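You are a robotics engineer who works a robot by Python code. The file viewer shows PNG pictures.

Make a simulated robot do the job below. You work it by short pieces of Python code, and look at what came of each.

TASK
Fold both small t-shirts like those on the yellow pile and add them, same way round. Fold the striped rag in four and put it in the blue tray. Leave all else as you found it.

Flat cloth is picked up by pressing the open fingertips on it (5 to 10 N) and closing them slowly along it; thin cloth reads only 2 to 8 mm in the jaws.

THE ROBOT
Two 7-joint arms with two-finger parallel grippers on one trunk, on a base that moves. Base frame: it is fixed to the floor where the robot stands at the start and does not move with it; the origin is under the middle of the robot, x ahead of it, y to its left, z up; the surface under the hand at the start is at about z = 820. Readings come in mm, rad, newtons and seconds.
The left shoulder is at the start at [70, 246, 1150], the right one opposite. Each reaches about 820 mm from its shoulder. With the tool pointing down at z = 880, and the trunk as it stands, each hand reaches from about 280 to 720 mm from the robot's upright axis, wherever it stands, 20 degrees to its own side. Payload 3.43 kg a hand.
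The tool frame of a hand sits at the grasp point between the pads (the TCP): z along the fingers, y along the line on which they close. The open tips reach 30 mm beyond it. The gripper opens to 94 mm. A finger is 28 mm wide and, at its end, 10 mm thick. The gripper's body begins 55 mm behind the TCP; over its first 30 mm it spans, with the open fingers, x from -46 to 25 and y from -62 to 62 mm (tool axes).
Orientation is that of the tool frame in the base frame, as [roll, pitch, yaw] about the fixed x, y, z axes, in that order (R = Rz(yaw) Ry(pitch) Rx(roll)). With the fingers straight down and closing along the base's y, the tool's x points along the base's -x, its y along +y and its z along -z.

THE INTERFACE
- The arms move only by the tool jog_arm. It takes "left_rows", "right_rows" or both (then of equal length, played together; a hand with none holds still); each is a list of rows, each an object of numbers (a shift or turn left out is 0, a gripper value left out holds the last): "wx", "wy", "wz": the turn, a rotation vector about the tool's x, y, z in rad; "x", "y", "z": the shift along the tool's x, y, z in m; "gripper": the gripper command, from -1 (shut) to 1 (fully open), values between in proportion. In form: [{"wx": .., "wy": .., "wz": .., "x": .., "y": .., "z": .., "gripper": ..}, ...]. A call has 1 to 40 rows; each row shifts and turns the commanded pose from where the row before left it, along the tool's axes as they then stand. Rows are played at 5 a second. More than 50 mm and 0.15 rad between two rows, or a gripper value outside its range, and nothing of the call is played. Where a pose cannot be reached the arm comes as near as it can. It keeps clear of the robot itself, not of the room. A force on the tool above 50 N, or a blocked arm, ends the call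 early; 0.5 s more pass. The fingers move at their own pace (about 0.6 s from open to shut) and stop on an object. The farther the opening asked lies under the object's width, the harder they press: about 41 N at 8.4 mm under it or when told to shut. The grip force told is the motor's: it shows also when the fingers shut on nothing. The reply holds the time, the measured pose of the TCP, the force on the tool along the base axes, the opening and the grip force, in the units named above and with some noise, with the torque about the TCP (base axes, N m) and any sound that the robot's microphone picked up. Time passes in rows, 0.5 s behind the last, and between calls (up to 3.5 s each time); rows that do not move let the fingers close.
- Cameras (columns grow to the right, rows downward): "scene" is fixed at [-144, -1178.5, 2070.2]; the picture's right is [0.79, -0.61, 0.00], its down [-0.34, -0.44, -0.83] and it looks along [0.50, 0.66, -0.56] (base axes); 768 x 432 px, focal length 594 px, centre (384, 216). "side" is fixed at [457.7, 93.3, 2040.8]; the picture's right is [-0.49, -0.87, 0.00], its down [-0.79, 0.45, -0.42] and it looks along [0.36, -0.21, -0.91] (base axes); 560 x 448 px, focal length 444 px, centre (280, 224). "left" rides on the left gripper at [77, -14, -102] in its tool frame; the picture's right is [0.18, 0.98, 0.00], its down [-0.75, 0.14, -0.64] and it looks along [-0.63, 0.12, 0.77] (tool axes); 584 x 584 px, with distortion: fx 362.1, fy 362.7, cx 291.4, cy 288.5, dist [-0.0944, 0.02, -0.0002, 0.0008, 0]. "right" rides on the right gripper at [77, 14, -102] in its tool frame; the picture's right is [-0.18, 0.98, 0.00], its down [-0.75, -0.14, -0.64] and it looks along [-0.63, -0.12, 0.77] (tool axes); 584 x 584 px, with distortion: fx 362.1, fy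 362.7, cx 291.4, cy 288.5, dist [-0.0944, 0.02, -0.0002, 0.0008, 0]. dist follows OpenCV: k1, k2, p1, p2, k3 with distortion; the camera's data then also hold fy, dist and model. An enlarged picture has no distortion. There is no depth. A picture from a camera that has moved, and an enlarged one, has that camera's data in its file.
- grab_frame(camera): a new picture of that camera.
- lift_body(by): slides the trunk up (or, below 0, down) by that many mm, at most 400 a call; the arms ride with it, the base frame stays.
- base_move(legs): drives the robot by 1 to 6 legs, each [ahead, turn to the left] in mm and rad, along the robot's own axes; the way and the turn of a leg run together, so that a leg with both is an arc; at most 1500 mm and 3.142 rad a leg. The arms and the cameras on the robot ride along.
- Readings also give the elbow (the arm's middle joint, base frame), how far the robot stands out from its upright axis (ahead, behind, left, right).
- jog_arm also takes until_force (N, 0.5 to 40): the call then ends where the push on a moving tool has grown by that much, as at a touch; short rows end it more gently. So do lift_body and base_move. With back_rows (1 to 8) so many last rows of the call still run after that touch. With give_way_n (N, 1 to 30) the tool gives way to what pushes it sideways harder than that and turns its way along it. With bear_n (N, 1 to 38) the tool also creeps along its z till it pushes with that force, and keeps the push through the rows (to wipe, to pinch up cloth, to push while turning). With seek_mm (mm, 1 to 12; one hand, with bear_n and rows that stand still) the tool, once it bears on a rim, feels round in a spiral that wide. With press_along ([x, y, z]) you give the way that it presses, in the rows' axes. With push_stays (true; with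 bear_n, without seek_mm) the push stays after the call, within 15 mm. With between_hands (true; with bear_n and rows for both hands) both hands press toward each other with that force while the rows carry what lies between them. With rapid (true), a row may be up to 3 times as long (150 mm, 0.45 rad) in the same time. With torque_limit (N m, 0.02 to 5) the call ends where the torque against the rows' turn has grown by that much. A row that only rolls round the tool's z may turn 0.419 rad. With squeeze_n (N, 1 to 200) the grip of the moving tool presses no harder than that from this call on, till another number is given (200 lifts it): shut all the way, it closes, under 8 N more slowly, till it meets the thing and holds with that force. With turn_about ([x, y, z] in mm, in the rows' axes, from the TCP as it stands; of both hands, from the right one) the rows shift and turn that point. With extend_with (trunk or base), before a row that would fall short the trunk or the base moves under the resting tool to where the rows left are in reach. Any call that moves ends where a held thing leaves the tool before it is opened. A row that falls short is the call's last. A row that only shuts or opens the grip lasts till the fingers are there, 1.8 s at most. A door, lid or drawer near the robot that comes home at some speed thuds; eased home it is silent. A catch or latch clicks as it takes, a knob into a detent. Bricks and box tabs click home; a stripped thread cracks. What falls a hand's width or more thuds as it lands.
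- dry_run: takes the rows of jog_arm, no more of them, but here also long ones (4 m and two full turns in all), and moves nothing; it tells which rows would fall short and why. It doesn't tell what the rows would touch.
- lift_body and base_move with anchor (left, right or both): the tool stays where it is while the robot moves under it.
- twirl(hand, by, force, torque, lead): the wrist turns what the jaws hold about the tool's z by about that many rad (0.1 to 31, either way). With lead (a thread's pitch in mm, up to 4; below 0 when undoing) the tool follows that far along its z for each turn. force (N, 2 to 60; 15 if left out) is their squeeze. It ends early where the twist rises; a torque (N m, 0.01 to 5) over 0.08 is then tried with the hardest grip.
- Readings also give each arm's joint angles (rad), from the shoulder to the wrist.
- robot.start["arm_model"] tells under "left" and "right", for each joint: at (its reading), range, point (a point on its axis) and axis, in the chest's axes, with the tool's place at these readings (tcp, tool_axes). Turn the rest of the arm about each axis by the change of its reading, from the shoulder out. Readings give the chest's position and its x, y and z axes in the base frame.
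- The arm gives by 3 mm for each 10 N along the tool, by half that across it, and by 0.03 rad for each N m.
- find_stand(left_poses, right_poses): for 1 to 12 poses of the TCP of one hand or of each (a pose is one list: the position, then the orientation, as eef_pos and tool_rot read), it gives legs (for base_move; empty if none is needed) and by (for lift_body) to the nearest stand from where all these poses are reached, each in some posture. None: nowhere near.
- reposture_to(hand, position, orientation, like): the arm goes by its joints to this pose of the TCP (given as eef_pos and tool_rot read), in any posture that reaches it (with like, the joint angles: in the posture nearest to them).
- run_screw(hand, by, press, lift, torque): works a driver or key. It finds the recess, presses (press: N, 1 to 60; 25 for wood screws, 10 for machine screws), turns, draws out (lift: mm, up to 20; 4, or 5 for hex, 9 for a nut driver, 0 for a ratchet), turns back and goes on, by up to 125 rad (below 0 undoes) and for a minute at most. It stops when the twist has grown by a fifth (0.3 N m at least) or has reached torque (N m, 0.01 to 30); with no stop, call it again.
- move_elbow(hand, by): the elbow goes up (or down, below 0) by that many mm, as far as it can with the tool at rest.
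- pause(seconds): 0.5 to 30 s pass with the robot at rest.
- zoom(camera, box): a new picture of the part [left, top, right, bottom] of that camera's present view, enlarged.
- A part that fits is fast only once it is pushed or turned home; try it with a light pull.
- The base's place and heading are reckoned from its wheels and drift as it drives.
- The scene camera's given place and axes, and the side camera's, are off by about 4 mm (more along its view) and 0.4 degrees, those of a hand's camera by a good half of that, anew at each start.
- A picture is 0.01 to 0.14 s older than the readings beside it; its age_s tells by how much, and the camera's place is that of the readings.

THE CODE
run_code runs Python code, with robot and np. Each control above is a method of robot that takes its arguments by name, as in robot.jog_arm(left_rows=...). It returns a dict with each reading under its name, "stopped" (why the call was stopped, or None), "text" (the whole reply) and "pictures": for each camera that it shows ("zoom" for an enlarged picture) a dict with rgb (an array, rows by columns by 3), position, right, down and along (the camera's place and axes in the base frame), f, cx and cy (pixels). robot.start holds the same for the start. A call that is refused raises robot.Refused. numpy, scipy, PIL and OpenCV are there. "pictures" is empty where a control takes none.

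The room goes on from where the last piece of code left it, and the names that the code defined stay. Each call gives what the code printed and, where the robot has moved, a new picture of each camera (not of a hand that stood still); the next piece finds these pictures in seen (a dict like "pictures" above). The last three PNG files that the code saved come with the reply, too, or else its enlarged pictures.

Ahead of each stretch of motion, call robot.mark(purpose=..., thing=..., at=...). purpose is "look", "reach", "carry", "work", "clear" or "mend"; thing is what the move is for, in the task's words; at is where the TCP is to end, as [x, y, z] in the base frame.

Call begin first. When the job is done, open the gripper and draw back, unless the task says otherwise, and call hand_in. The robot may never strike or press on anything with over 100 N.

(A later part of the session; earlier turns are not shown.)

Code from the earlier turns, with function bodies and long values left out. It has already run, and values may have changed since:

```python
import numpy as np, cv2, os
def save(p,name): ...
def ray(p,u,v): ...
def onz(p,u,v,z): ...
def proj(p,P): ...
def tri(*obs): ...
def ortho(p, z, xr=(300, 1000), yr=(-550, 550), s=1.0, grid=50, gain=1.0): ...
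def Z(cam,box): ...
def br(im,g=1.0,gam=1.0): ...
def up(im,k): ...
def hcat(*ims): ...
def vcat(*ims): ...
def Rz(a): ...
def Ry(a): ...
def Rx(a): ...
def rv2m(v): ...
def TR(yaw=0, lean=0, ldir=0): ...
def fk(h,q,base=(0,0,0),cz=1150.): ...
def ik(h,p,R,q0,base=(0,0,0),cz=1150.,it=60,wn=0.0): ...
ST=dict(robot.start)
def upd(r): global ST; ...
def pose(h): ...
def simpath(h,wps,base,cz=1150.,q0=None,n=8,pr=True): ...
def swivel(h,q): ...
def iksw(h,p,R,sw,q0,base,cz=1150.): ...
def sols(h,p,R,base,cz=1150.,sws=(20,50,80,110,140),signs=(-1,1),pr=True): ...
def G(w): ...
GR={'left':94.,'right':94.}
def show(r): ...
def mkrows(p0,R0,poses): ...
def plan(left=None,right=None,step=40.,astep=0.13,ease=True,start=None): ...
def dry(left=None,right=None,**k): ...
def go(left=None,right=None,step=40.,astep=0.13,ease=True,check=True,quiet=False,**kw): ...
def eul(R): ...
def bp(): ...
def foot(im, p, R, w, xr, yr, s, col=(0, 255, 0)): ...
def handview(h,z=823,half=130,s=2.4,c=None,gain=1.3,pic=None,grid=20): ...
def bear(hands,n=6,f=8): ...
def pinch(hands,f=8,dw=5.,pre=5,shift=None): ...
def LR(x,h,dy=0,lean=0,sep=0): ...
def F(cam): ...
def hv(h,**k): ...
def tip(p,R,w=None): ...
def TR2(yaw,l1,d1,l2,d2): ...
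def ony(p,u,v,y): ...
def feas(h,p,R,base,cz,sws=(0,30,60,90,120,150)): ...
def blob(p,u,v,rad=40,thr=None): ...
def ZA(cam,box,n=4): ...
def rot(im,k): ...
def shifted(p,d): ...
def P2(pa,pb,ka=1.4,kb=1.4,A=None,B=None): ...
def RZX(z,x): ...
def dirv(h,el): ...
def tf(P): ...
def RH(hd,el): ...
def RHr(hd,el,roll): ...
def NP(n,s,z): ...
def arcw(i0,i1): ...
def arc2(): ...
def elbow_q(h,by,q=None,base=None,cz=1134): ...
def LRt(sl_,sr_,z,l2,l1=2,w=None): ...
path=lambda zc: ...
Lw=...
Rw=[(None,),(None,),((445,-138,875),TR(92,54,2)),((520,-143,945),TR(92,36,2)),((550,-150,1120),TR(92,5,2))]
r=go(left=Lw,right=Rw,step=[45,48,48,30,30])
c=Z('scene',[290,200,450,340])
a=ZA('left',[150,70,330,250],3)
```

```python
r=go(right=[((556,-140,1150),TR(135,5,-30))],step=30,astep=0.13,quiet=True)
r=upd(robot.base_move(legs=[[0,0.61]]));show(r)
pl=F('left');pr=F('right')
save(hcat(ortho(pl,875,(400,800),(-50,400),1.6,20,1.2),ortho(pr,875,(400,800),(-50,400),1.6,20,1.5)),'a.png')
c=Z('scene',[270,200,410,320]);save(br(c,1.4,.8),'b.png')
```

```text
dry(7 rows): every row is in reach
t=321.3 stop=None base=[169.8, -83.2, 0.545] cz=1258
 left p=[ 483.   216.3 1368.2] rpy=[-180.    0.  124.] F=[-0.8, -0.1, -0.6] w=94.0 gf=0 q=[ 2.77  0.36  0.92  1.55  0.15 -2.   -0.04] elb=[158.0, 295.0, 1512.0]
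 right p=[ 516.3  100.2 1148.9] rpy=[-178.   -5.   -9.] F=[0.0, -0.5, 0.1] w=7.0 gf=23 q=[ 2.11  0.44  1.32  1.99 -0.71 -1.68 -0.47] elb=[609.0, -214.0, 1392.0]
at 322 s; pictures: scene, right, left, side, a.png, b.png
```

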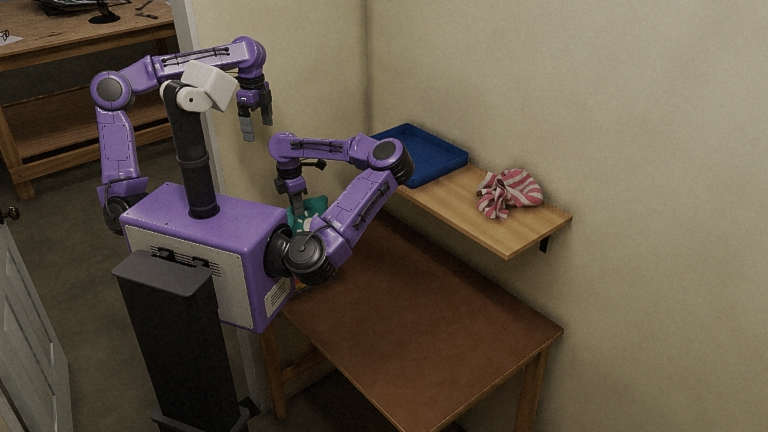

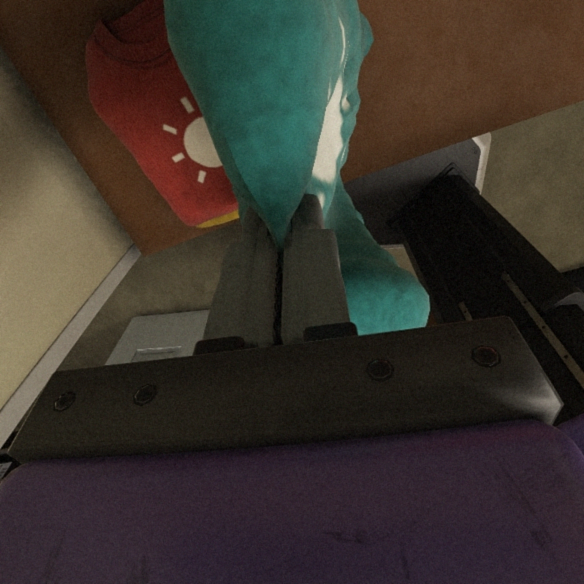

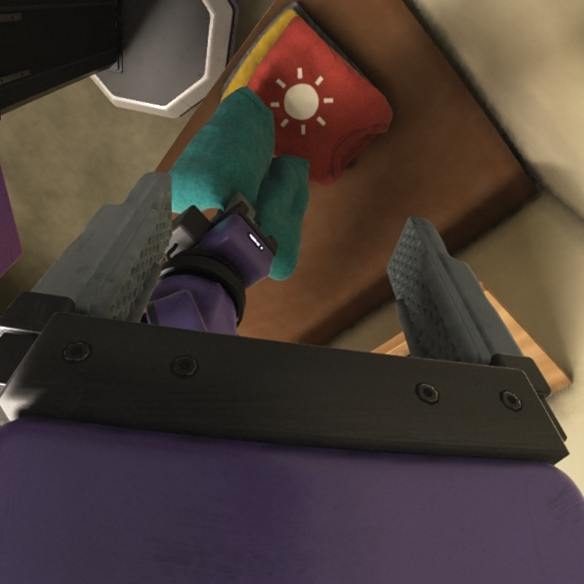

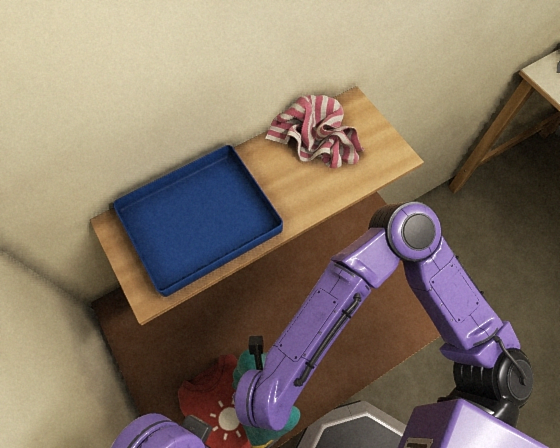

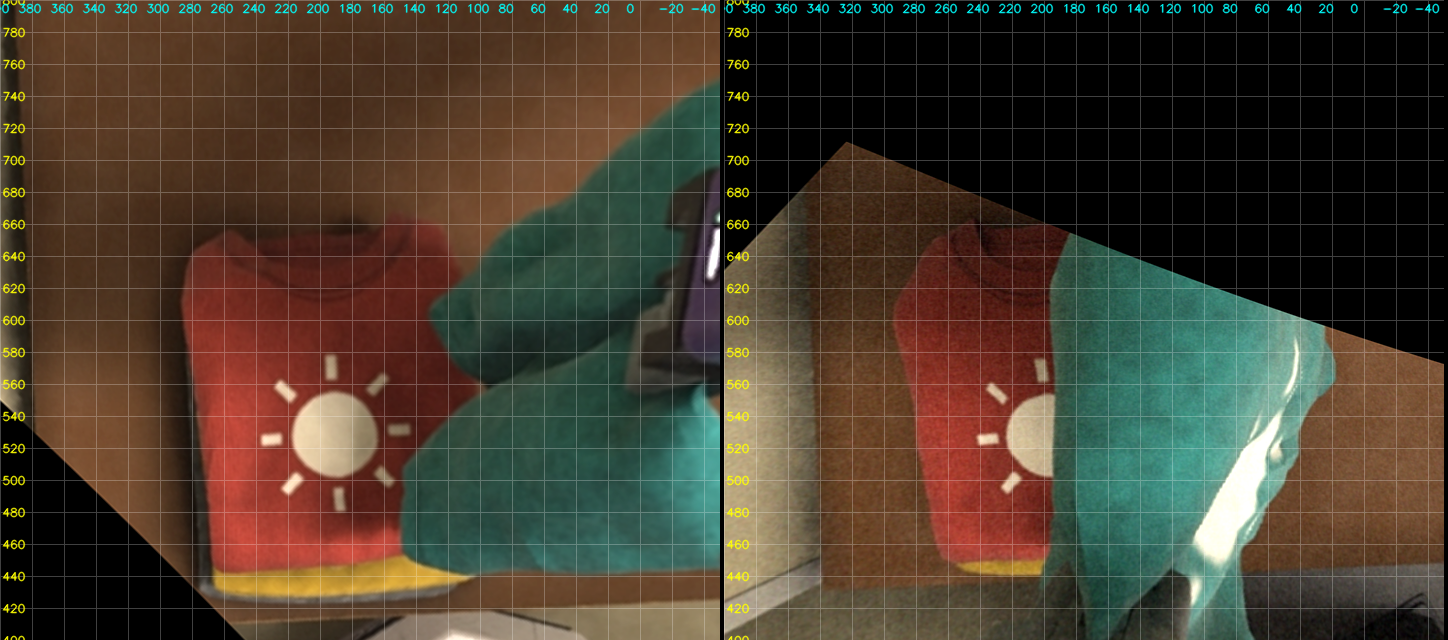

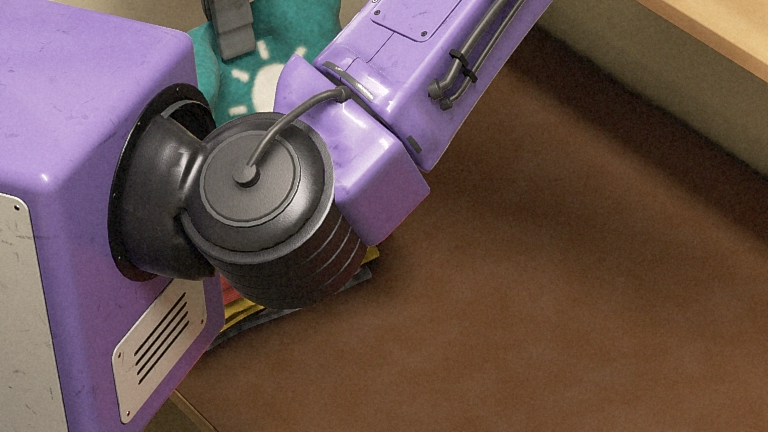

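```python
Rw=[tip((585,160,1118),TR(222,8,3)),tip((657,200,1106),TR(273,15,3))]
lay=[tip((645,199,1062),TR(273,18,3)),tip((612,197,1036),TR(273,26,3)),tip((552,193,990),TR(273,42,3)),tip((502,190,938),TR(273,56,3)),tip((474,189,906),TR(273,64,3))]
simpath('right',[x[:2] for x in Rw+lay],bp(),1258,n=4)
if dry(right=Rw+lay,astep=0.14):
    r=go(right=Rw,step=30,astep=0.13,check=False)
    c=ZA('scene',[270,190,410,310],3);d=ZA('left',[200,30,460,290],3);save(hcat(br(c,1.4,.8),br(d,1.2,.8)),'a.png')
    e=ZA('side',[150,310,310,438],3);f=F('right');save(hcat(br(e,1.5,.8),br(f,1.8,.8)),'b.png')
```

```text
right [ 580.8  159.8 1147.7] q [ 1.86  0.32  1.47  1.66 -0.81 -1.92 -1.39] err 0/0.00 worst 0 elbow [ 623. -170. 1337.] wrist [ 554.  158. 1336.]
right [ 649.2  199.6 1135. ] q [ 1.66  0.22  1.63  1.38 -1.06 -2.08 -2.37] err 0/0.00 worst 0 elbow [ 620. -137. 1286.] wrist [ 600.  197. 1319.]
right [ 635.7  198.5 1090.5] q [ 1.6   0.22  1.58  1.47 -1.19 -2.01 -2.32] err 0/0.00 worst 0 elbow [ 622. -137. 1265.] wrist [ 577.  195. 1271.]
right [ 598.9  196.3 1063. ] q [ 1.6   0.18  1.48  1.6  -1.31 -2.01 -2.13] err 0/0.00 worst 0 elbow [ 617. -127. 1263.] wrist [ 516.  192. 1234.]
right [ 532.   191.9 1012.3] q [ 1.61 -0.03  1.25  1.7  -1.41 -2.12 -1.71] err 0/0.00 worst 0 elbow [ 585.  -77. 1261.] wrist [ 405.  185. 1153.]
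right [477.2 188.7 954.8] q [ 1.56 -0.33  1.01  1.58 -1.38 -2.27 -1.37] err 0/0.00 worst 0 elbow [ 523.  -19. 1238.] wrist [ 320.  180. 1061.]
right [447.1 187.6 919.2] q [ 1.26 -0.39  0.99  1.42 -1.39 -2.66 -1.13] err 0/0.00 worst 0 elbow [ 495.  -20. 1162.] wrist [ 277.  179. 1002.]
dry(22 rows): every row is in reach
t=327.2 stop=None base=[169.7, -83.2, 0.545] cz=1258
 left p=[ 482.6  217.1 1368.2] rpy=[-180.    0.  124.] F=[0.0, 0.6, -0.6] w=94.0 gf=0 q=[ 2.77  0.36  0.92  1.55  0.15 -1.99 -0.04] elb=[159.0, 295.0, 1512.0]
 right p=[ 648.7  200.1 1135.2] rpy=[165.   0.  93.] F=[-0.3, -0.7, 0.0] w=6.8 gf=22 q=[ 1.67  0.22  1.61  1.38 -1.05 -2.07 -2.38] elb=[617.0, -136.0, 1289.0]
right joints allow a turn about the tool's z of: [6.109, -0.698]
at 328 s; pictures: scene, right, side, a.png, b.png
```

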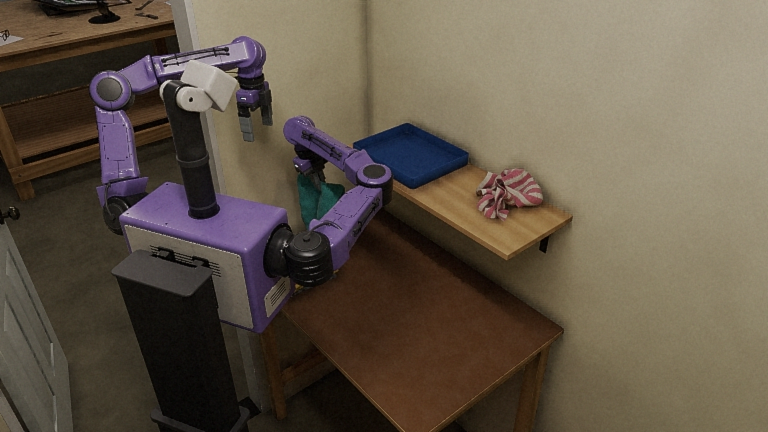

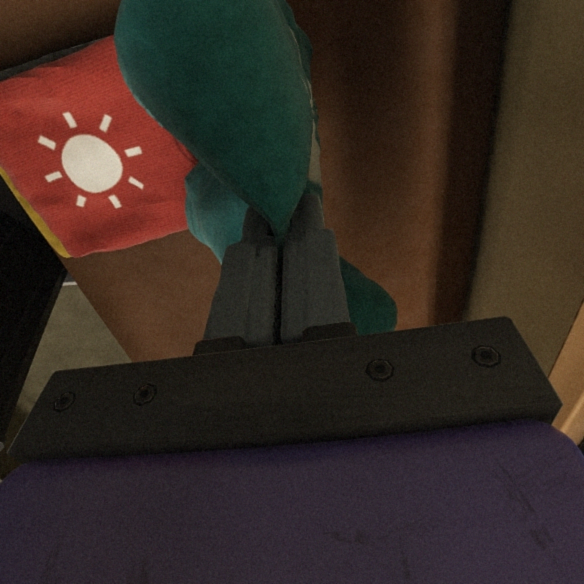

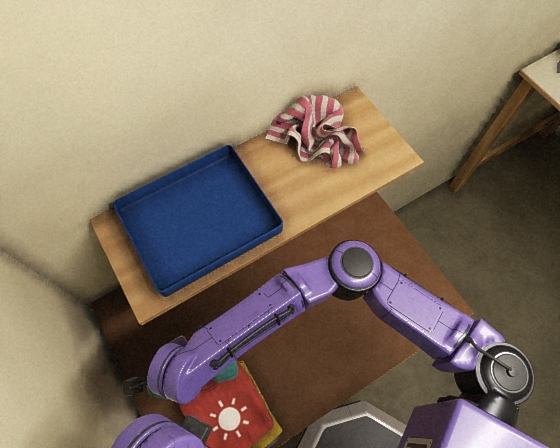

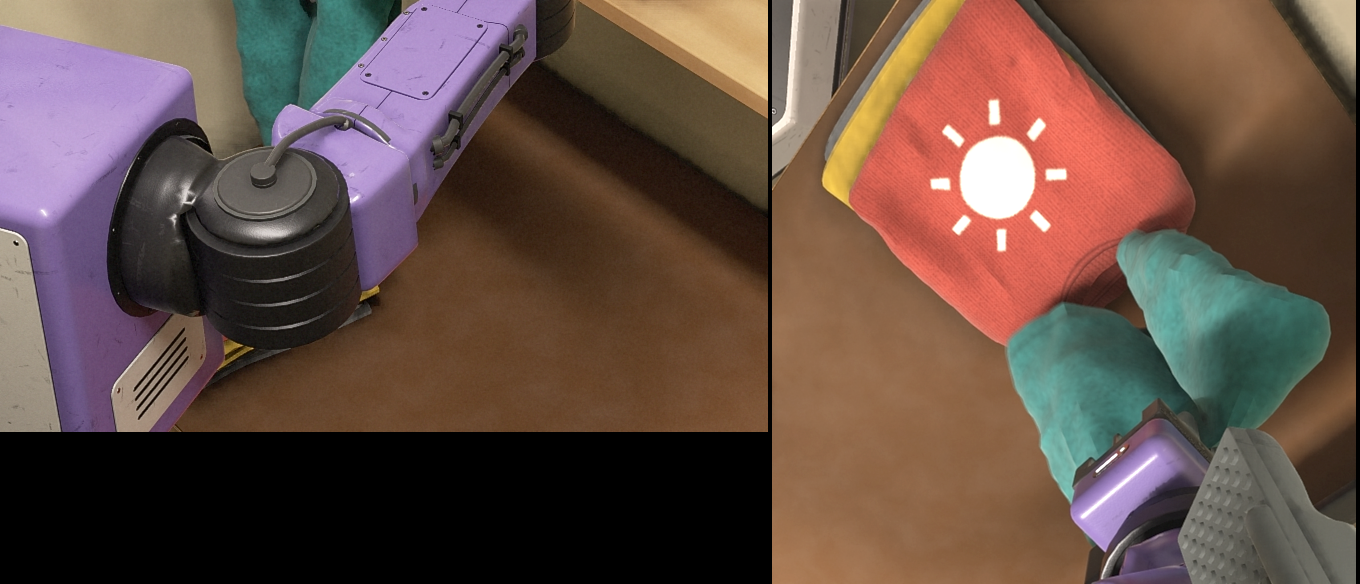

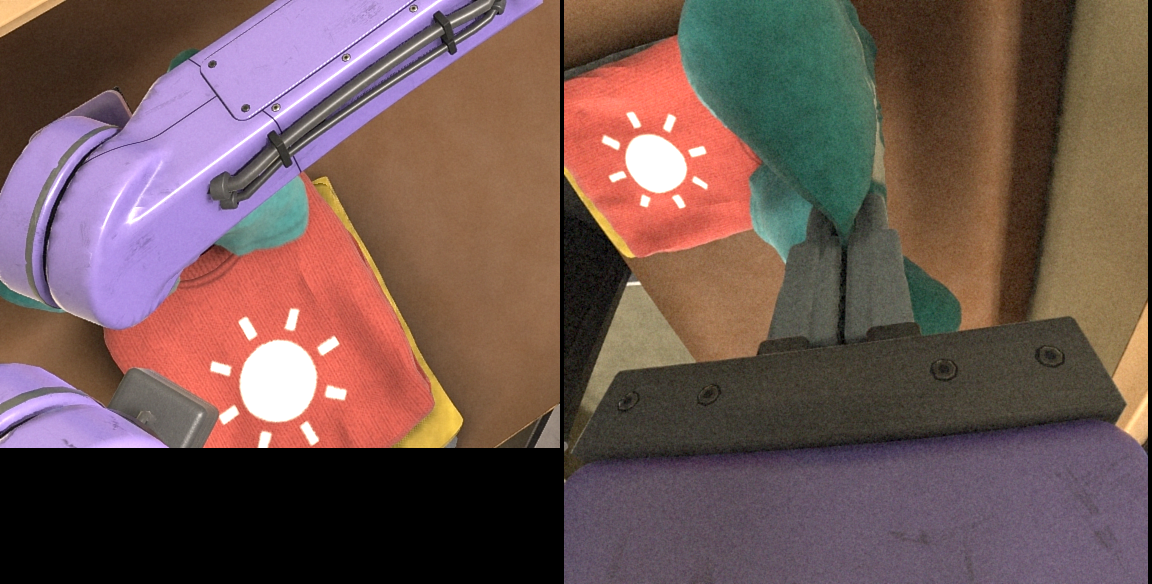

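```python
print([onz(d,u,v,915).round() for u,v in[(353,240),(390,230),(288,305),(238,345),(545,310)]])
print('side',[onz(e,u,v,915).round() for u,v in[(245,253),(305,225),(180,280)]])
print('right',[onz(f,u,v,915).round() for u,v in[(187,175),(192,225),(218,258)]])
print('red',[onz(d,u,v,872).round() for u,v in[(78,195),(193,0),(420,190),(235,343),(226,177)]])
print(tri((d,226,177),(f,92,163)),tri((d,226,177),(e,278,380)))
```

```text
[array([613., 232., 915.]), array([626., 254., 915.]), array([615., 170., 915.]), array([611., 124., 915.]), array([751., 301., 915.])]
side [array([614., 170., 915.]), array([610., 126., 915.]), array([621., 216., 915.])]
right [array([607., 168., 915.]), array([597., 120., 915.]), array([611.,  78., 915.])]
red [array([462., 108., 872.]), array([443., 247., 872.]), array([634., 283., 872.]), array([622., 112., 872.]), array([529., 191., 872.])]
(array([527.3, 192. , 886.7]), [1.4, 1.4]) (array([534.1, 190. , 855.8]), [2.1, 2.1])
at 328 s; pictures: none, as the robot has not moved
```

```python
lay=[tip((678,207,1088),TR(273,16,3)),tip((671,207,1060),TR(273,18,3)),tip((635,203,1036),TR(273,26,3)),tip((566,197,992),TR(273,42,3)),tip((508,192,941),TR(273,56,3)),tip((475,189,908),TR(273,63,3))]
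r=go(right=lay,step=16,astep=0.1)
d=ZA('left',[200,0,460,260],3)
save(hcat(ortho(d,895,(400,760),(20,360),1.7,20,1.2),br(d,1.2,.8)),'a.png')
```

```text
dry(22 rows): every row is in reach
t=333.9 stop=None base=[169.8, -83.2, 0.545] cz=1257
 left p=[ 482.8  216.9 1368.1] rpy=[-180.    0.  124.] F=[-0.5, 0.3, -0.6] w=94.0 gf=0 q=[ 2.77  0.36  0.92  1.54  0.15 -2.   -0.04] elb=[159.0, 295.0, 1511.0]
 right p=[447.6 187.1 922.5] rpy=[117.  -0.  93.] F=[1.9, 0.3, 1.6] w=6.7 gf=21 q=[ 1.32 -0.39  0.98  1.46 -1.38 -2.57 -1.16] elb=[496.0, -15.0, 1178.0]
right joints allow a turn about the tool's z of: [0.0, -1.92]
at 334 s; pictures: scene, right, side, a.png
```

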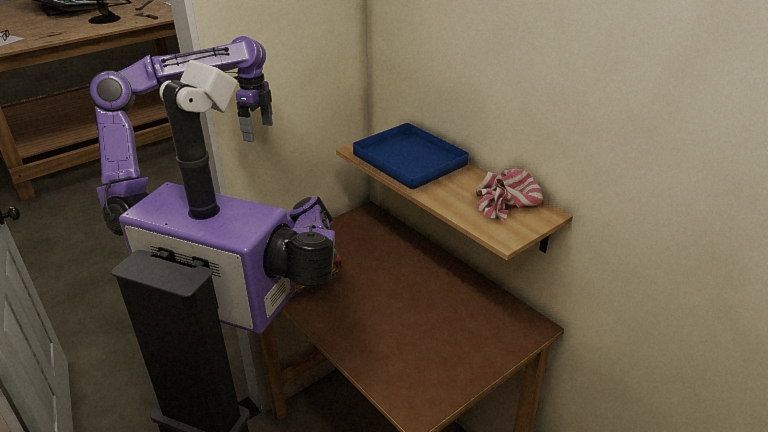

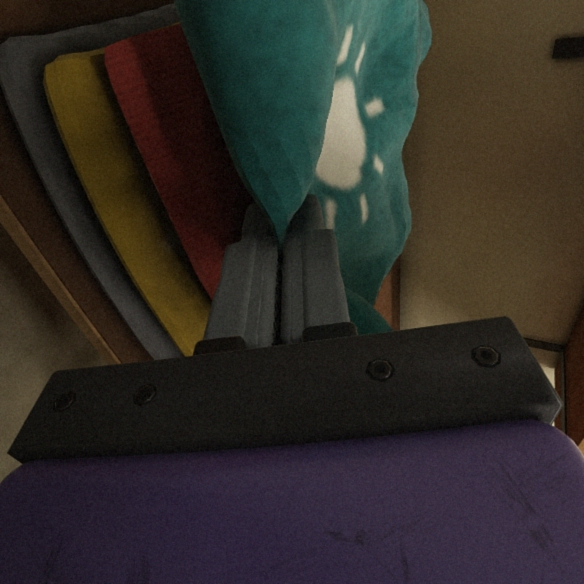

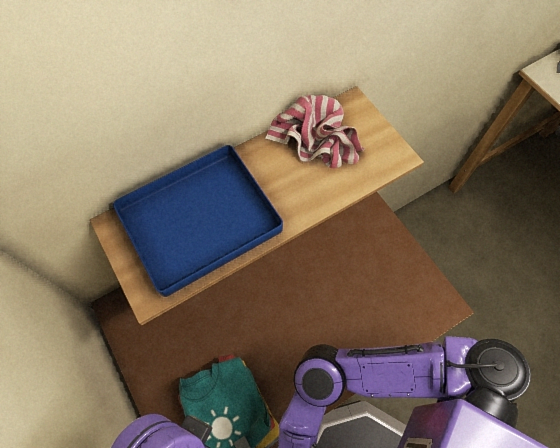

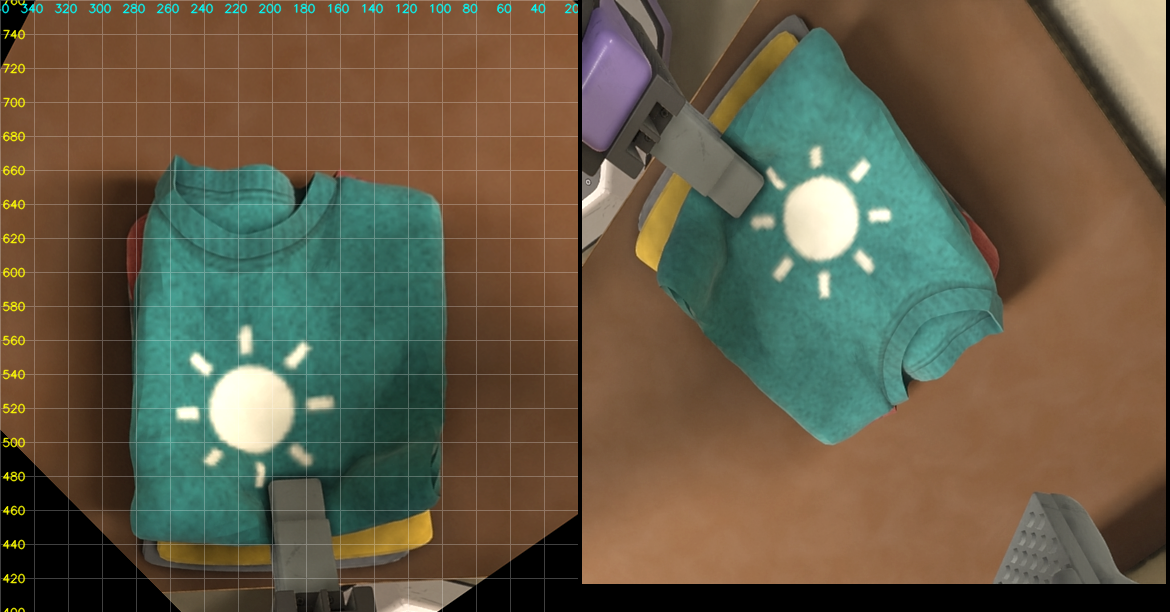

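```python
robot.mark(purpose='clear',thing='teal t-shirt on the pile',at=[400,186,935])
Rw=[tip((475,189,908),TR(273,62,3),22),tip((452,188,909),TR(273,57,3)),tip((422,187,912),TR(273,50,3))]
if dry(right=Rw,step=12,ease=False):
    r=go(right=Rw,step=12,ease=False,check=False)
    d=ZA('left',[200,0,460,260],3);e=ZA('right',[0,0,584,400],3)
    save(hcat(ortho(d,895,(400,760),(20,360),1.7,20,1.2),br(e,1.6,.8)),'a.png')
```

```text
dry(5 rows): every row is in reach
t=335.9 stop=None base=[169.7, -83.2, 0.545] cz=1258
 left p=[ 482.3  217.1 1368.2] rpy=[-180.    0.  124.] F=[-0.5, 0.2, -0.4] w=94.0 gf=0 q=[ 2.77  0.36  0.92  1.55  0.15 -2.   -0.04] elb=[159.0, 295.0, 1512.0]
 right p=[398.9 186.  930.9] rpy=[130.   0.  93.] F=[0.5, -0.2, 0.8] w=21.7 gf=0 q=[ 1.31 -0.38  1.1   1.53 -1.33 -2.51 -1.22] elb=[497.0, -15.0, 1178.0]
right joints allow a turn about the tool's z of: [0.349, -1.92]
at 336 s; pictures: scene, right, side, a.png
```

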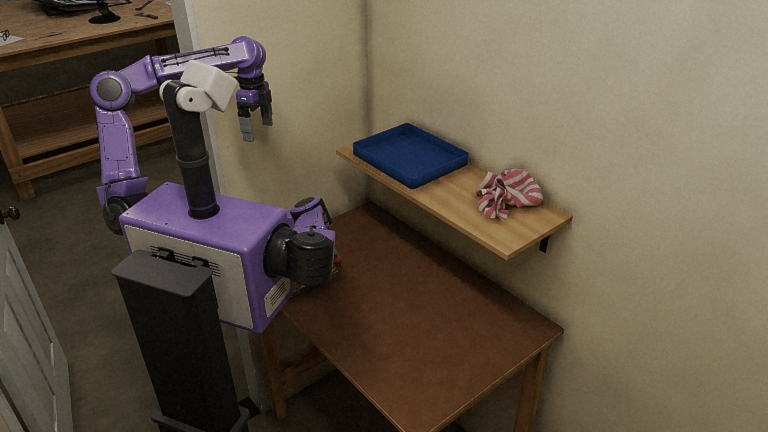

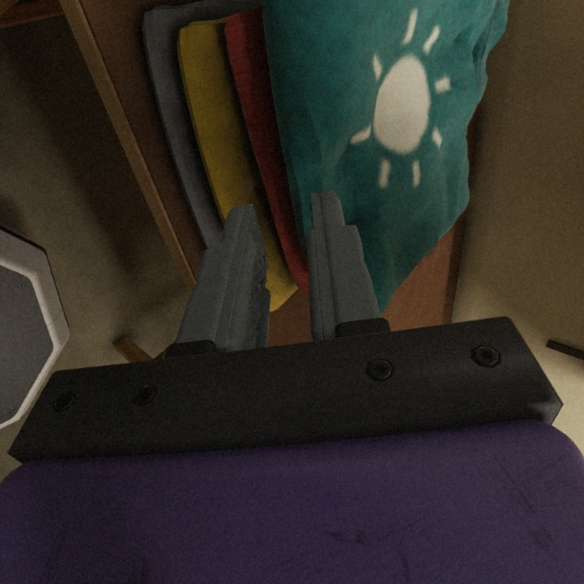

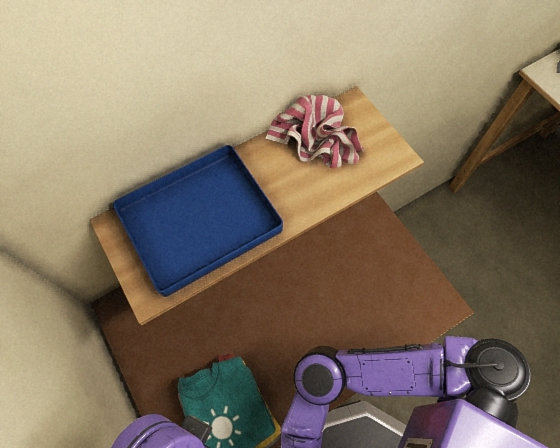

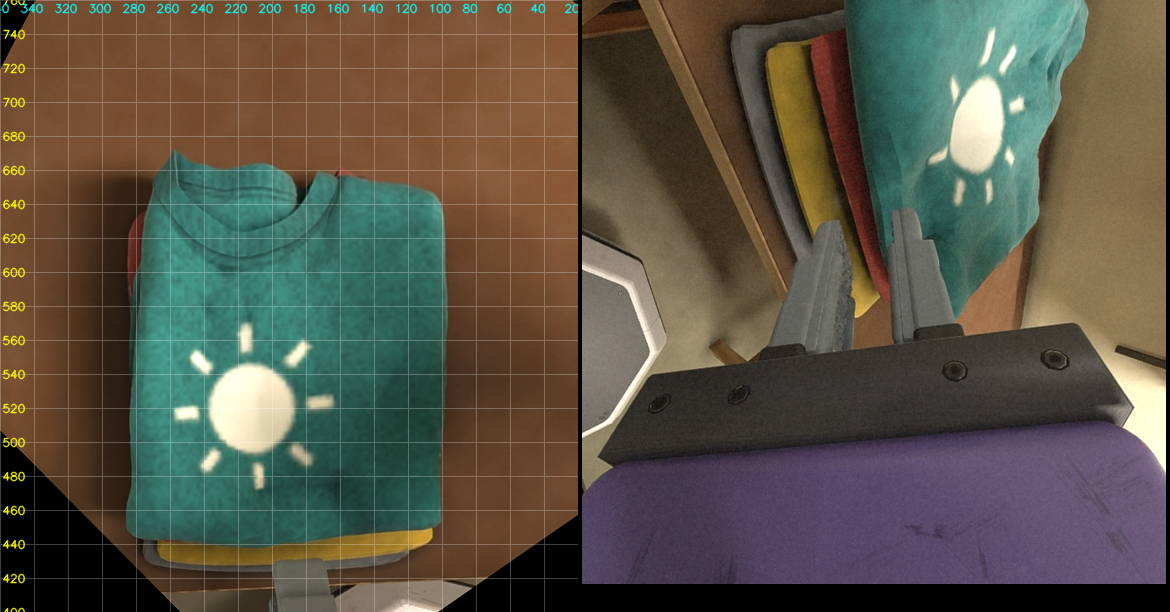

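```python
pl=F('left');pr=F('right');ps=F('side')
uvl=proj(pl,np.array([[520,212,895]]))[0];print(uvl)
a=blob(pl,*uvl);b=blob(pr,402,105);print(a,b)
print(tri((pl,*a),(pr,*b)))
zs=ZA('side',[255,85,375,181],8);save(np.clip(up(zs['rgb'],2)*1.1,0,255).astype(np.uint8),'a.png')
zc_=ZA('scene',[462,160,558,224],8);save(np.clip(up(zc_['rgb'],1.5)*1.4,0,255).astype(np.uint8),'b.png')
print(zs['rgb'].shape,zc_['rgb'].shape)
```

```text
[307.4  89.7]
[307.9  88.9] [420.3  64.2]
(array([515.8, 224.6, 923.9]), [8.3, 8.3])
(448, 560, 3) (432, 768, 3)
at 336 s; pictures: a.png, b.png
```

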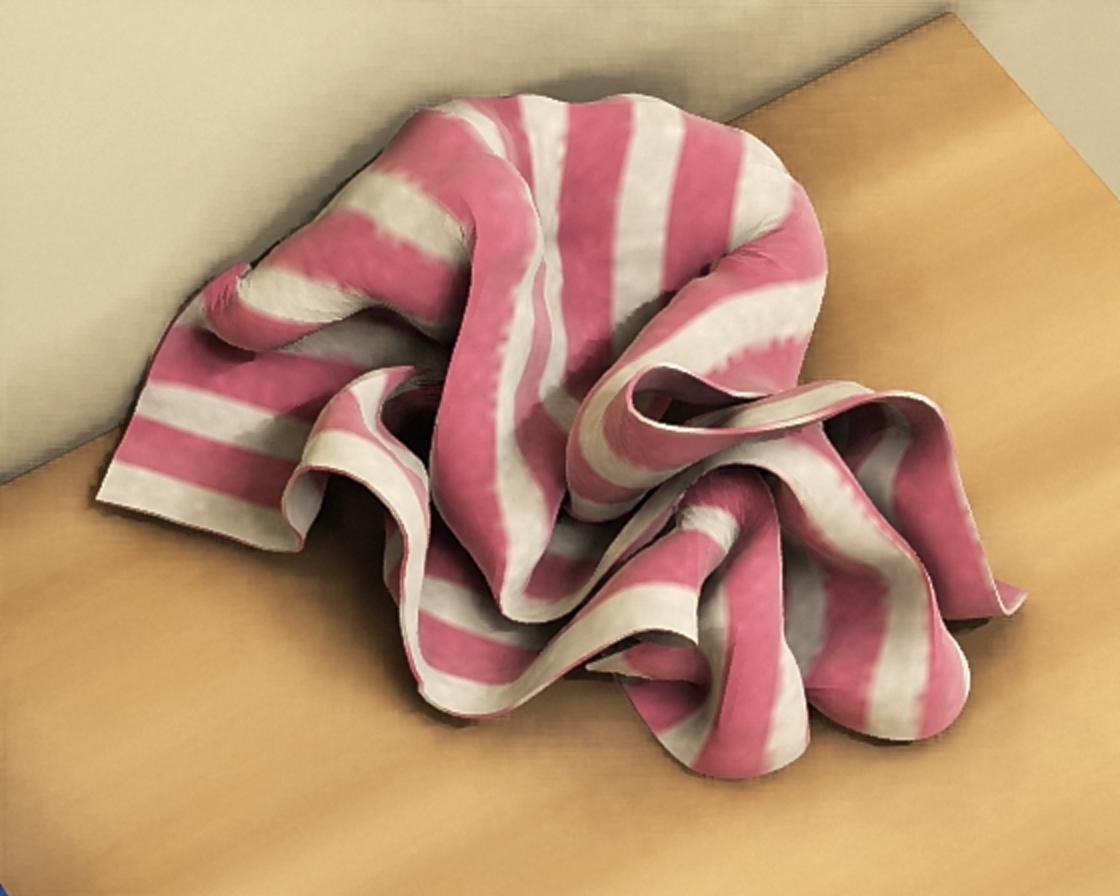

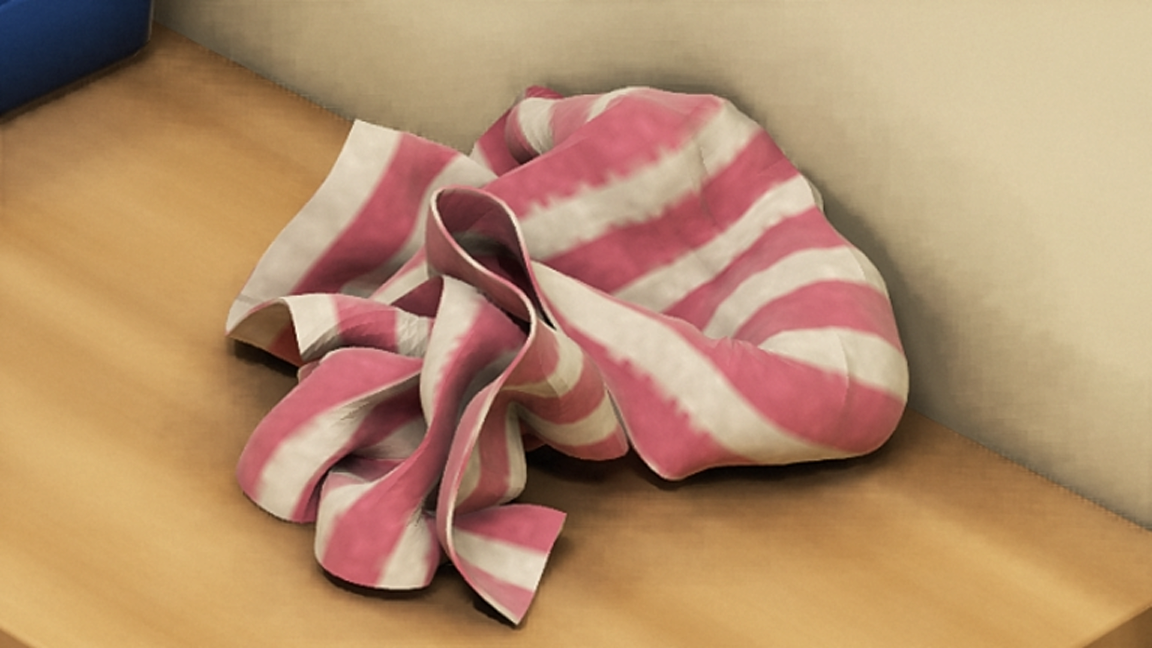

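```python
print('sun',tri((pl,*a),(pr,402,105)))
S=lambda u,v:(zs,u/2,v/2); C=lambda u,v:(zc_,u/1.5,v/1.5)
for nm,s_,c_ in [('A',(97,498),(356,120)),('B1',(697,642),(285,298)),('B2',(697,642),(303,363)),('B3',(697,590),(303,363)),('C',(1025,595),(567,515)),('C2',(1005,615),(518,627)),('loop',(632,395),(440,192)),('edge low',(440,712),(228,330))]:
    print(nm,tri(S(*s_),C(*c_)))
for uv in [(97,498),(300,550),(285,500),(315,468),(395,520),(405,620),(425,700),(500,710),(590,660),(650,632),(697,642)]:
    print(uv,onz(zs,uv[0]/2,uv[1]/2,1195).round(),onz(zs,uv[0]/2,uv[1]/2,1225).round())
print('stripes',[onz(zs,u/2,v/2,1192).round() for u,v in[(97,498),(112,460),(133,415),(147,383),(170,330)]])
print('shelf',[onz(zs,u/2,v/2,1187).round() for u,v in[(0,485),(955,10),(1120,200)]])
```

```text
sun (array([516.5, 214.4, 913.9]), [0.9, 0.9])
A (array([1000.6, -176. , 1206.6]), [8.0, 8.0])
B1 (array([ 876.5, -266.7, 1238.2]), [7.6, 7.6])
B2 (array([ 882.6, -272.8, 1220.6]), [4.8, 4.8])
B3 (array([ 886.7, -275.4, 1224.3]), [1.3, 1.3])
C (array([ 872.8, -360.5, 1213.4]), [18.6, 18.6])
C2 (array([ 872.8, -360.3, 1185.8]), [7.8, 7.8])
loop (array([ 925.4, -277.4, 1260.4]), [3.4, 3.4])
edge low (array([ 910. , -220.2, 1194.3]), [5.1, 5.1])
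(97, 498) [ 999. -175. 1195.] [ 980. -166. 1225.]
(300, 550) [ 961. -211. 1195.] [ 943. -200. 1225.]
(285, 500) [ 976. -215. 1195.] [ 957. -204. 1225.]
(315, 468) [ 980. -227. 1195.] [ 962. -215. 1225.]
(395, 520) [ 957. -236. 1195.] [ 940. -224. 1225.]
(405, 620) [ 931. -223. 1195.] [ 914. -212. 1225.]
(425, 700) [ 909. -216. 1195.] [ 893. -205. 1225.]
(500, 710) [ 898. -230. 1195.] [ 882. -218. 1225.]
(590, 660) [ 899. -256. 1195.] [ 884. -244. 1225.]
(650, 632) [ 899. -273. 1195.] [ 883. -260. 1225.]
(697, 642) [ 891. -281. 1195.] [ 875. -268. 1225.]
stripes [array([1001., -176., 1192.]), array([1009., -185., 1192.]), array([1019., -196., 1192.]), array([1025., -204., 1192.]), array([1037., -217., 1192.])]
shelf [array([1020., -159., 1187.]), array([1029., -450., 1187.]), array([ 955., -452., 1187.])]
at 336 s; pictures: none, as the robot has not moved
```

```python
A1=onz(zs,97/2,498/2,1191);A2=onz(zc_,356/1.5,120/1.5,1191);print(A1,A2,A1-A2)
zc2=dict(zc_);zc2['position']=np.array(zc_['position'])+(A1-A2)
C=lambda u,v:(zc2,u/1.5,v/1.5)
for nm,s_,c_ in [('B',(697,642),(285,298)),('B-white/pink',(697,590),(303,363)),('B3',(697,642),(303,363)),('C2 tip',(1025,595),(518,627)),('C2 b',(1005,615),(518,627)),('C',(1025,595),(567,515)),('C b',(995,580),(567,515)),('pink knee',(935,405),(535,330)),('loop',(632,395),(440,192)),('edge low',(440,712),(228,330))]:
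    print(nm,tri(S(*s_),C(*c_)))
print([onz(zc2,u/1.5,v/1.5,1189).round() for u,v in[(518,627),(567,515),(460,575),(665,478)]])
z1=ZA('side',[310,128,374,179],8);z2=ZA('scene',[478,183,518,223],10)
save(np.clip(up(z1['rgb'],1.8)*1.15,0,255).astype(np.uint8),'a.png');save(np.clip(up(z2['rgb'],1.8)*1.5,0,255).astype(np.uint8),'b.png')
print(ST.keys())
```

```text
[1001.7 -176.7 1191. ] [1033.6 -155.2 1191. ] [-31.9 -21.5   0. ]
B (array([ 876.1, -268.8, 1222.4]), [0.7, 0.7])
B-white/pink (array([ 886.4, -277.7, 1208.2]), [9.6, 9.6])
B3 (array([ 882.3, -275.1, 1204.3]), [3.5, 3.5])
C2 tip (array([ 870.8, -368.1, 1172.7]), [2.7, 2.7])
C2 b (array([ 872.8, -364.3, 1168.2]), [0.4, 0.4])
C (array([ 873. , -364.3, 1196.3]), [10.6, 10.6])
C b (array([ 879.9, -360.8, 1193. ]), [8.6, 8.6])
pink knee (array([ 892.2, -342.4, 1243.3]), [2.0, 2.0])
loop (array([ 925.6, -279.6, 1245.4]), [4.6, 4.6])
edge low (array([ 910. , -221.7, 1177.8]), [3.3, 3.3])
[array([ 848., -384., 1189.]), array([ 897., -356., 1189.]), array([ 854., -358., 1189.]), array([ 931., -359., 1189.])]
dict_keys(['stopped', 'text', 't', 'left_eef_pos', 'left_tool_rot', 'left_force', 'left_torque', 'left_grip_width', 'left_gripper_force', 'left_joint angles', 'left_elbow', 'right_eef_pos', 'right_tool_rot', 'right_force', 'right_torque', 'right_grip_width', 'right_gripper_force', 'right_joint angles', 'right_elbow', 'trunk travel left (down, up)', 'robot x, y, heading', 'stands out', 'chest position', 'chest axes', 'pictures', 'arm_model', "left joints allow a turn about the tool's z of", "right joints allow a turn about the tool's z of", 'left_mean force', 'right_mean force', 'stopped in row 5 (right hand)'])
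at 336 s; pictures: a.png, b.png
```

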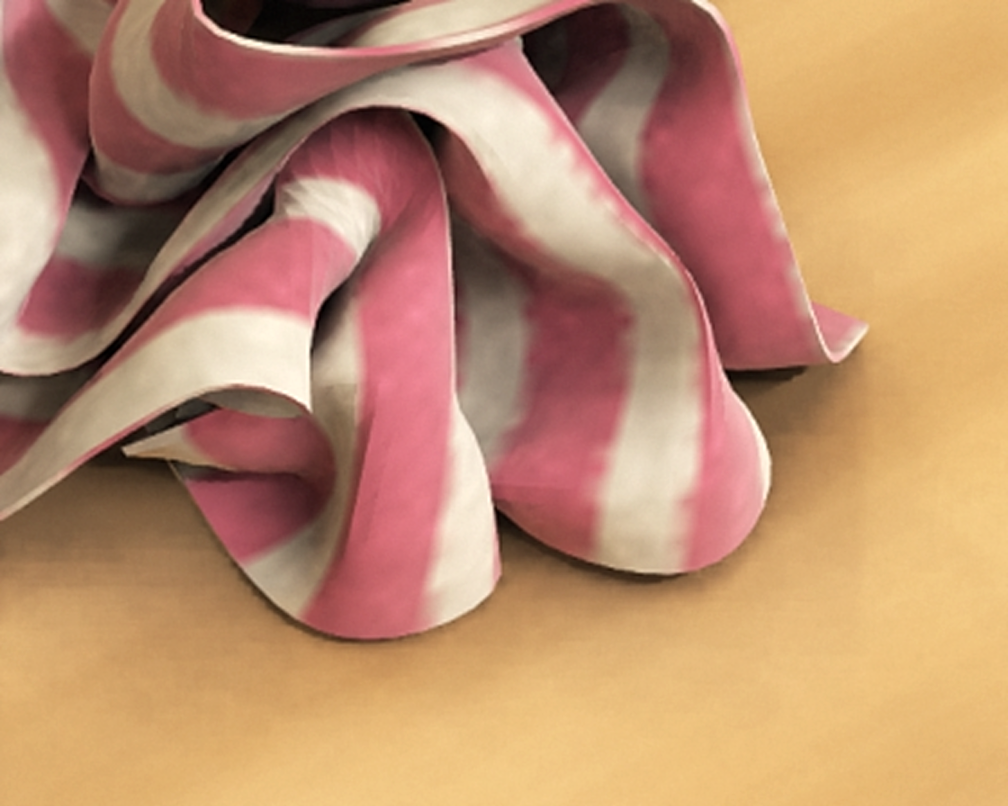

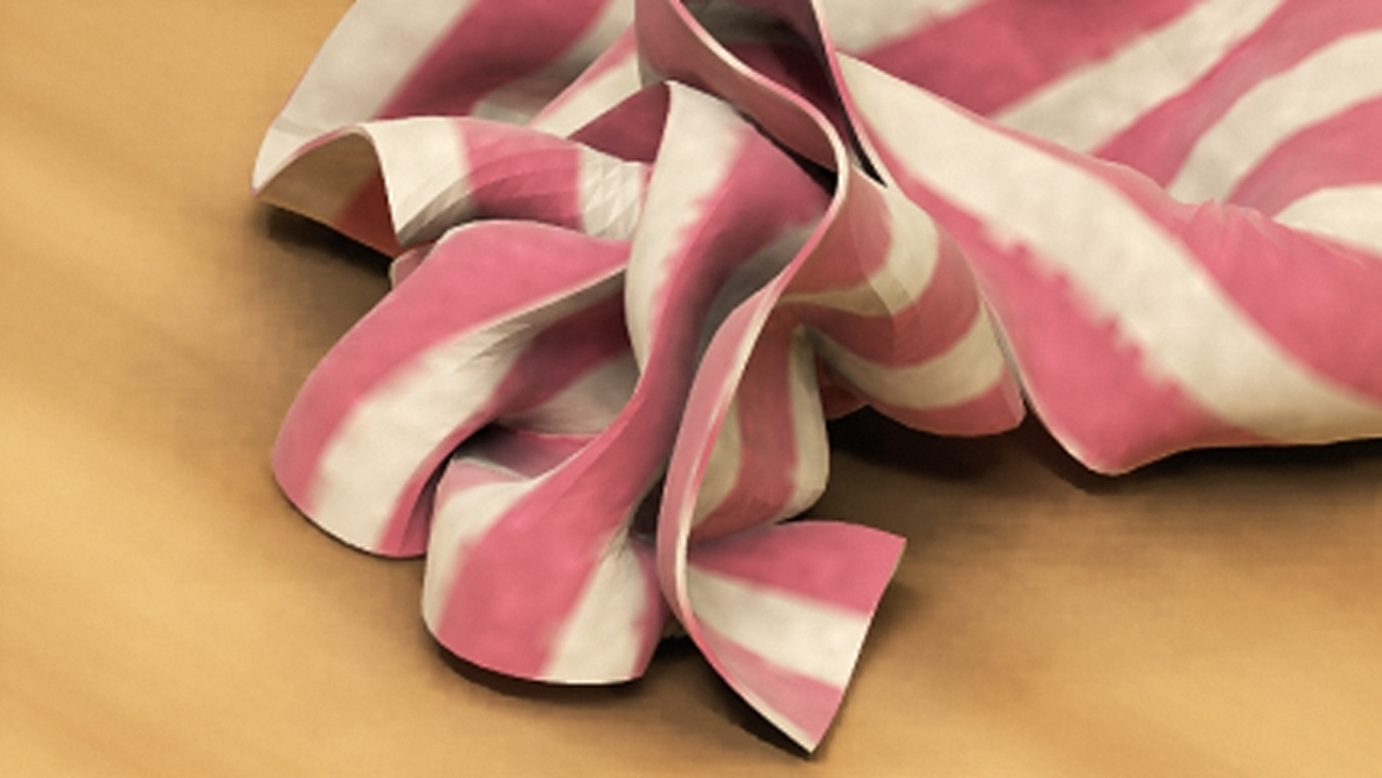

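```python
print([onz(z1,u/1.8,v/1.8,z).round() for u,v,z in[(230,385,1236),(310,410,1228),(330,200,1236),(100,430,1215),(310,320,1230)]])
W1=[((410,175,985),TR(625,35,3)),((470,120,1100),TR(575,15,0)),((540,70,1220),TR(520,10,-20))]
q=simpath('right',W1,bp(),1258,n=8)
b5=(168,-80,0.12)
RB=TR(403,65,-47);print(RB)
tB=np.array([888,-277,1229.]);dB=RB[:,2]
W2=[((640,-130,1310),TR(450,35,-45)),tip(tB-110*dB,RB)[:2],tip(tB,RB)[:2],tip(tB+np.array([-60,20,90]),TR(410,45,-40))[:2],((640,-170,1400),TR(440,10,0))]
q=simpath('right',W2,b5,1258,q0=q,n=8)
```

```text
[array([ 878., -256., 1236.]), array([ 874., -267., 1228.]), array([ 897., -284., 1236.]), array([ 892., -245., 1215.]), array([ 885., -274., 1230.])]
right [410. 175. 985.] q [ 1.38 -0.18  1.34  1.75 -1.26 -2.42 -1.22] err 0/0.00 worst 0 elbow [ 550.  -48. 1199.] wrist [ 301.  169. 1141.]
right [ 470.  120. 1100.] q [ 1.63  0.25  1.6   2.02 -0.92 -2.2  -0.68] err 0/0.00 worst 0 elbow [ 625. -146. 1277.] wrist [ 421.  120. 1284.]
right [ 540.   70. 1220.] q [ 2.06  0.51  1.54  1.95 -0.49 -2.14 -0.08] err 0/0.00 worst 0 elbow [ 619. -235. 1383.] wrist [ 509.   81. 1407.]
[[-0.7 -0.3  0.6]
 [-0.7  0.3 -0.7]
 [ 0.  -0.9 -0.4]]
right [ 640. -130. 1310.] q [ 2.46  0.37  1.23  1.75 -0.48 -2.26  0.52] err 0/0.00 worst 0 elbow [ 458. -372. 1470.] wrist [ 563.  -53. 1466.]
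right [ 801.5 -184.2 1288.2] q [ 2.3   0.21  0.93  1.47 -1.15 -2.09  1.07] err 0/0.00 worst 0 elbow [ 496. -327. 1438.] wrist [ 684.  -58. 1368.]
right [ 869.5 -257.1 1241.7] q [ 2.15  0.34  0.89  1.36 -1.45 -1.88  0.89] err 0/0.00 worst 0 elbow [ 519. -362. 1395.] wrist [ 752. -131. 1322.]
right [ 811.7 -243.4 1340.2] q [ 2.34  0.48  1.09  1.39 -1.03 -1.99  0.62] err 0/0.00 worst 0 elbow [ 481. -401. 1436.] wrist [ 709. -157. 1475.]
right [ 640. -170. 1400.] q [ 2.54  0.58  1.27  1.51 -0.14 -2.24  0.42] err 0/0.00 worst 0 elbow [ 435. -432. 1466.] wrist [ 607. -170. 1587.]
at 336 s; pictures: none, as the robot has not moved
```

```python
robot.mark(purpose='reach',thing='striped rag, at its raised corner',at=[870,-257,1242])
W1=[((405,178,985),TR(625,35,3),26),((470,110,1100),TR(575,15,0),30),((560,20,1215),TR(520,10,-20),32)]
r=go(right=W1,step=42,astep=0.145,quiet=True)
r=upd(robot.base_move(legs=[[0,-0.42]]));show(r)
RB=TR(403,65,-47);dB=RB[:,2]
Rw=[((650,-140,1305),TR(450,35,-45),32),tip(tB-110*dB,RB,32)]
Lw=[((545,110,1355),TR(-85),70),((510,160,1340),TR(-90),50)]
r=go(left=Lw,right=Rw,step=40,astep=0.14)
save(br(ZA('right',[130,60,430,360],3),1.2,.8),'a.png')
save(br(ZA('side',[255,85,375,181],4),1.0,1),'b.png')
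```

```text
dry(17 rows): every row is in reach
t=342.2 stop=None base=[165.3, -81.0, 0.104] cz=1257
 left p=[ 579.    53.3 1368. ] rpy=[180.   0.  99.] F=[-0.4, 0.4, -0.5] w=94.0 gf=0 q=[ 2.77  0.36  0.92  1.55  0.15 -2.   -0.04] elb=[319.0, 263.0, 1511.0]
 right p=[ 566.1 -159.2 1213.3] rpy=[-180.  -10.  -45.] F=[-0.1, -0.7, 0.8] w=30.8 gf=0 q=[ 2.05  0.72  1.54  2.1  -0.49 -2.17 -0.12] elb=[488.0, -466.0, 1366.0]
dry(15 rows): every row is in reach
t=345.8 stop=None base=[165.3, -81.0, 0.104] cz=1257
 left p=[ 509.4  161.1 1339.4] rpy=[-180.    0.   90.] F=[0.0, 0.0, -1.0] w=50.9 gf=0 q=[ 2.74  0.9   1.09  1.94  0.03 -2.24  0.08] elb=[281.0, 389.0, 1437.0]
 right p=[ 801.3 -183.5 1288.4] rpy=[-115.   -0. -137.] F=[0.5, -0.7, 1.4] w=30.8 gf=0 q=[ 2.27  0.2   0.96  1.44 -1.16 -2.11  1.07] elb=[495.0, -328.0, 1431.0]
left joints allow a turn about the tool's z of: [3.665, -3.142]
right joints allow a turn about the tool's z of: [2.269, -4.363]
at 346 s; pictures: scene, right, left, side, a.png, b.png
```

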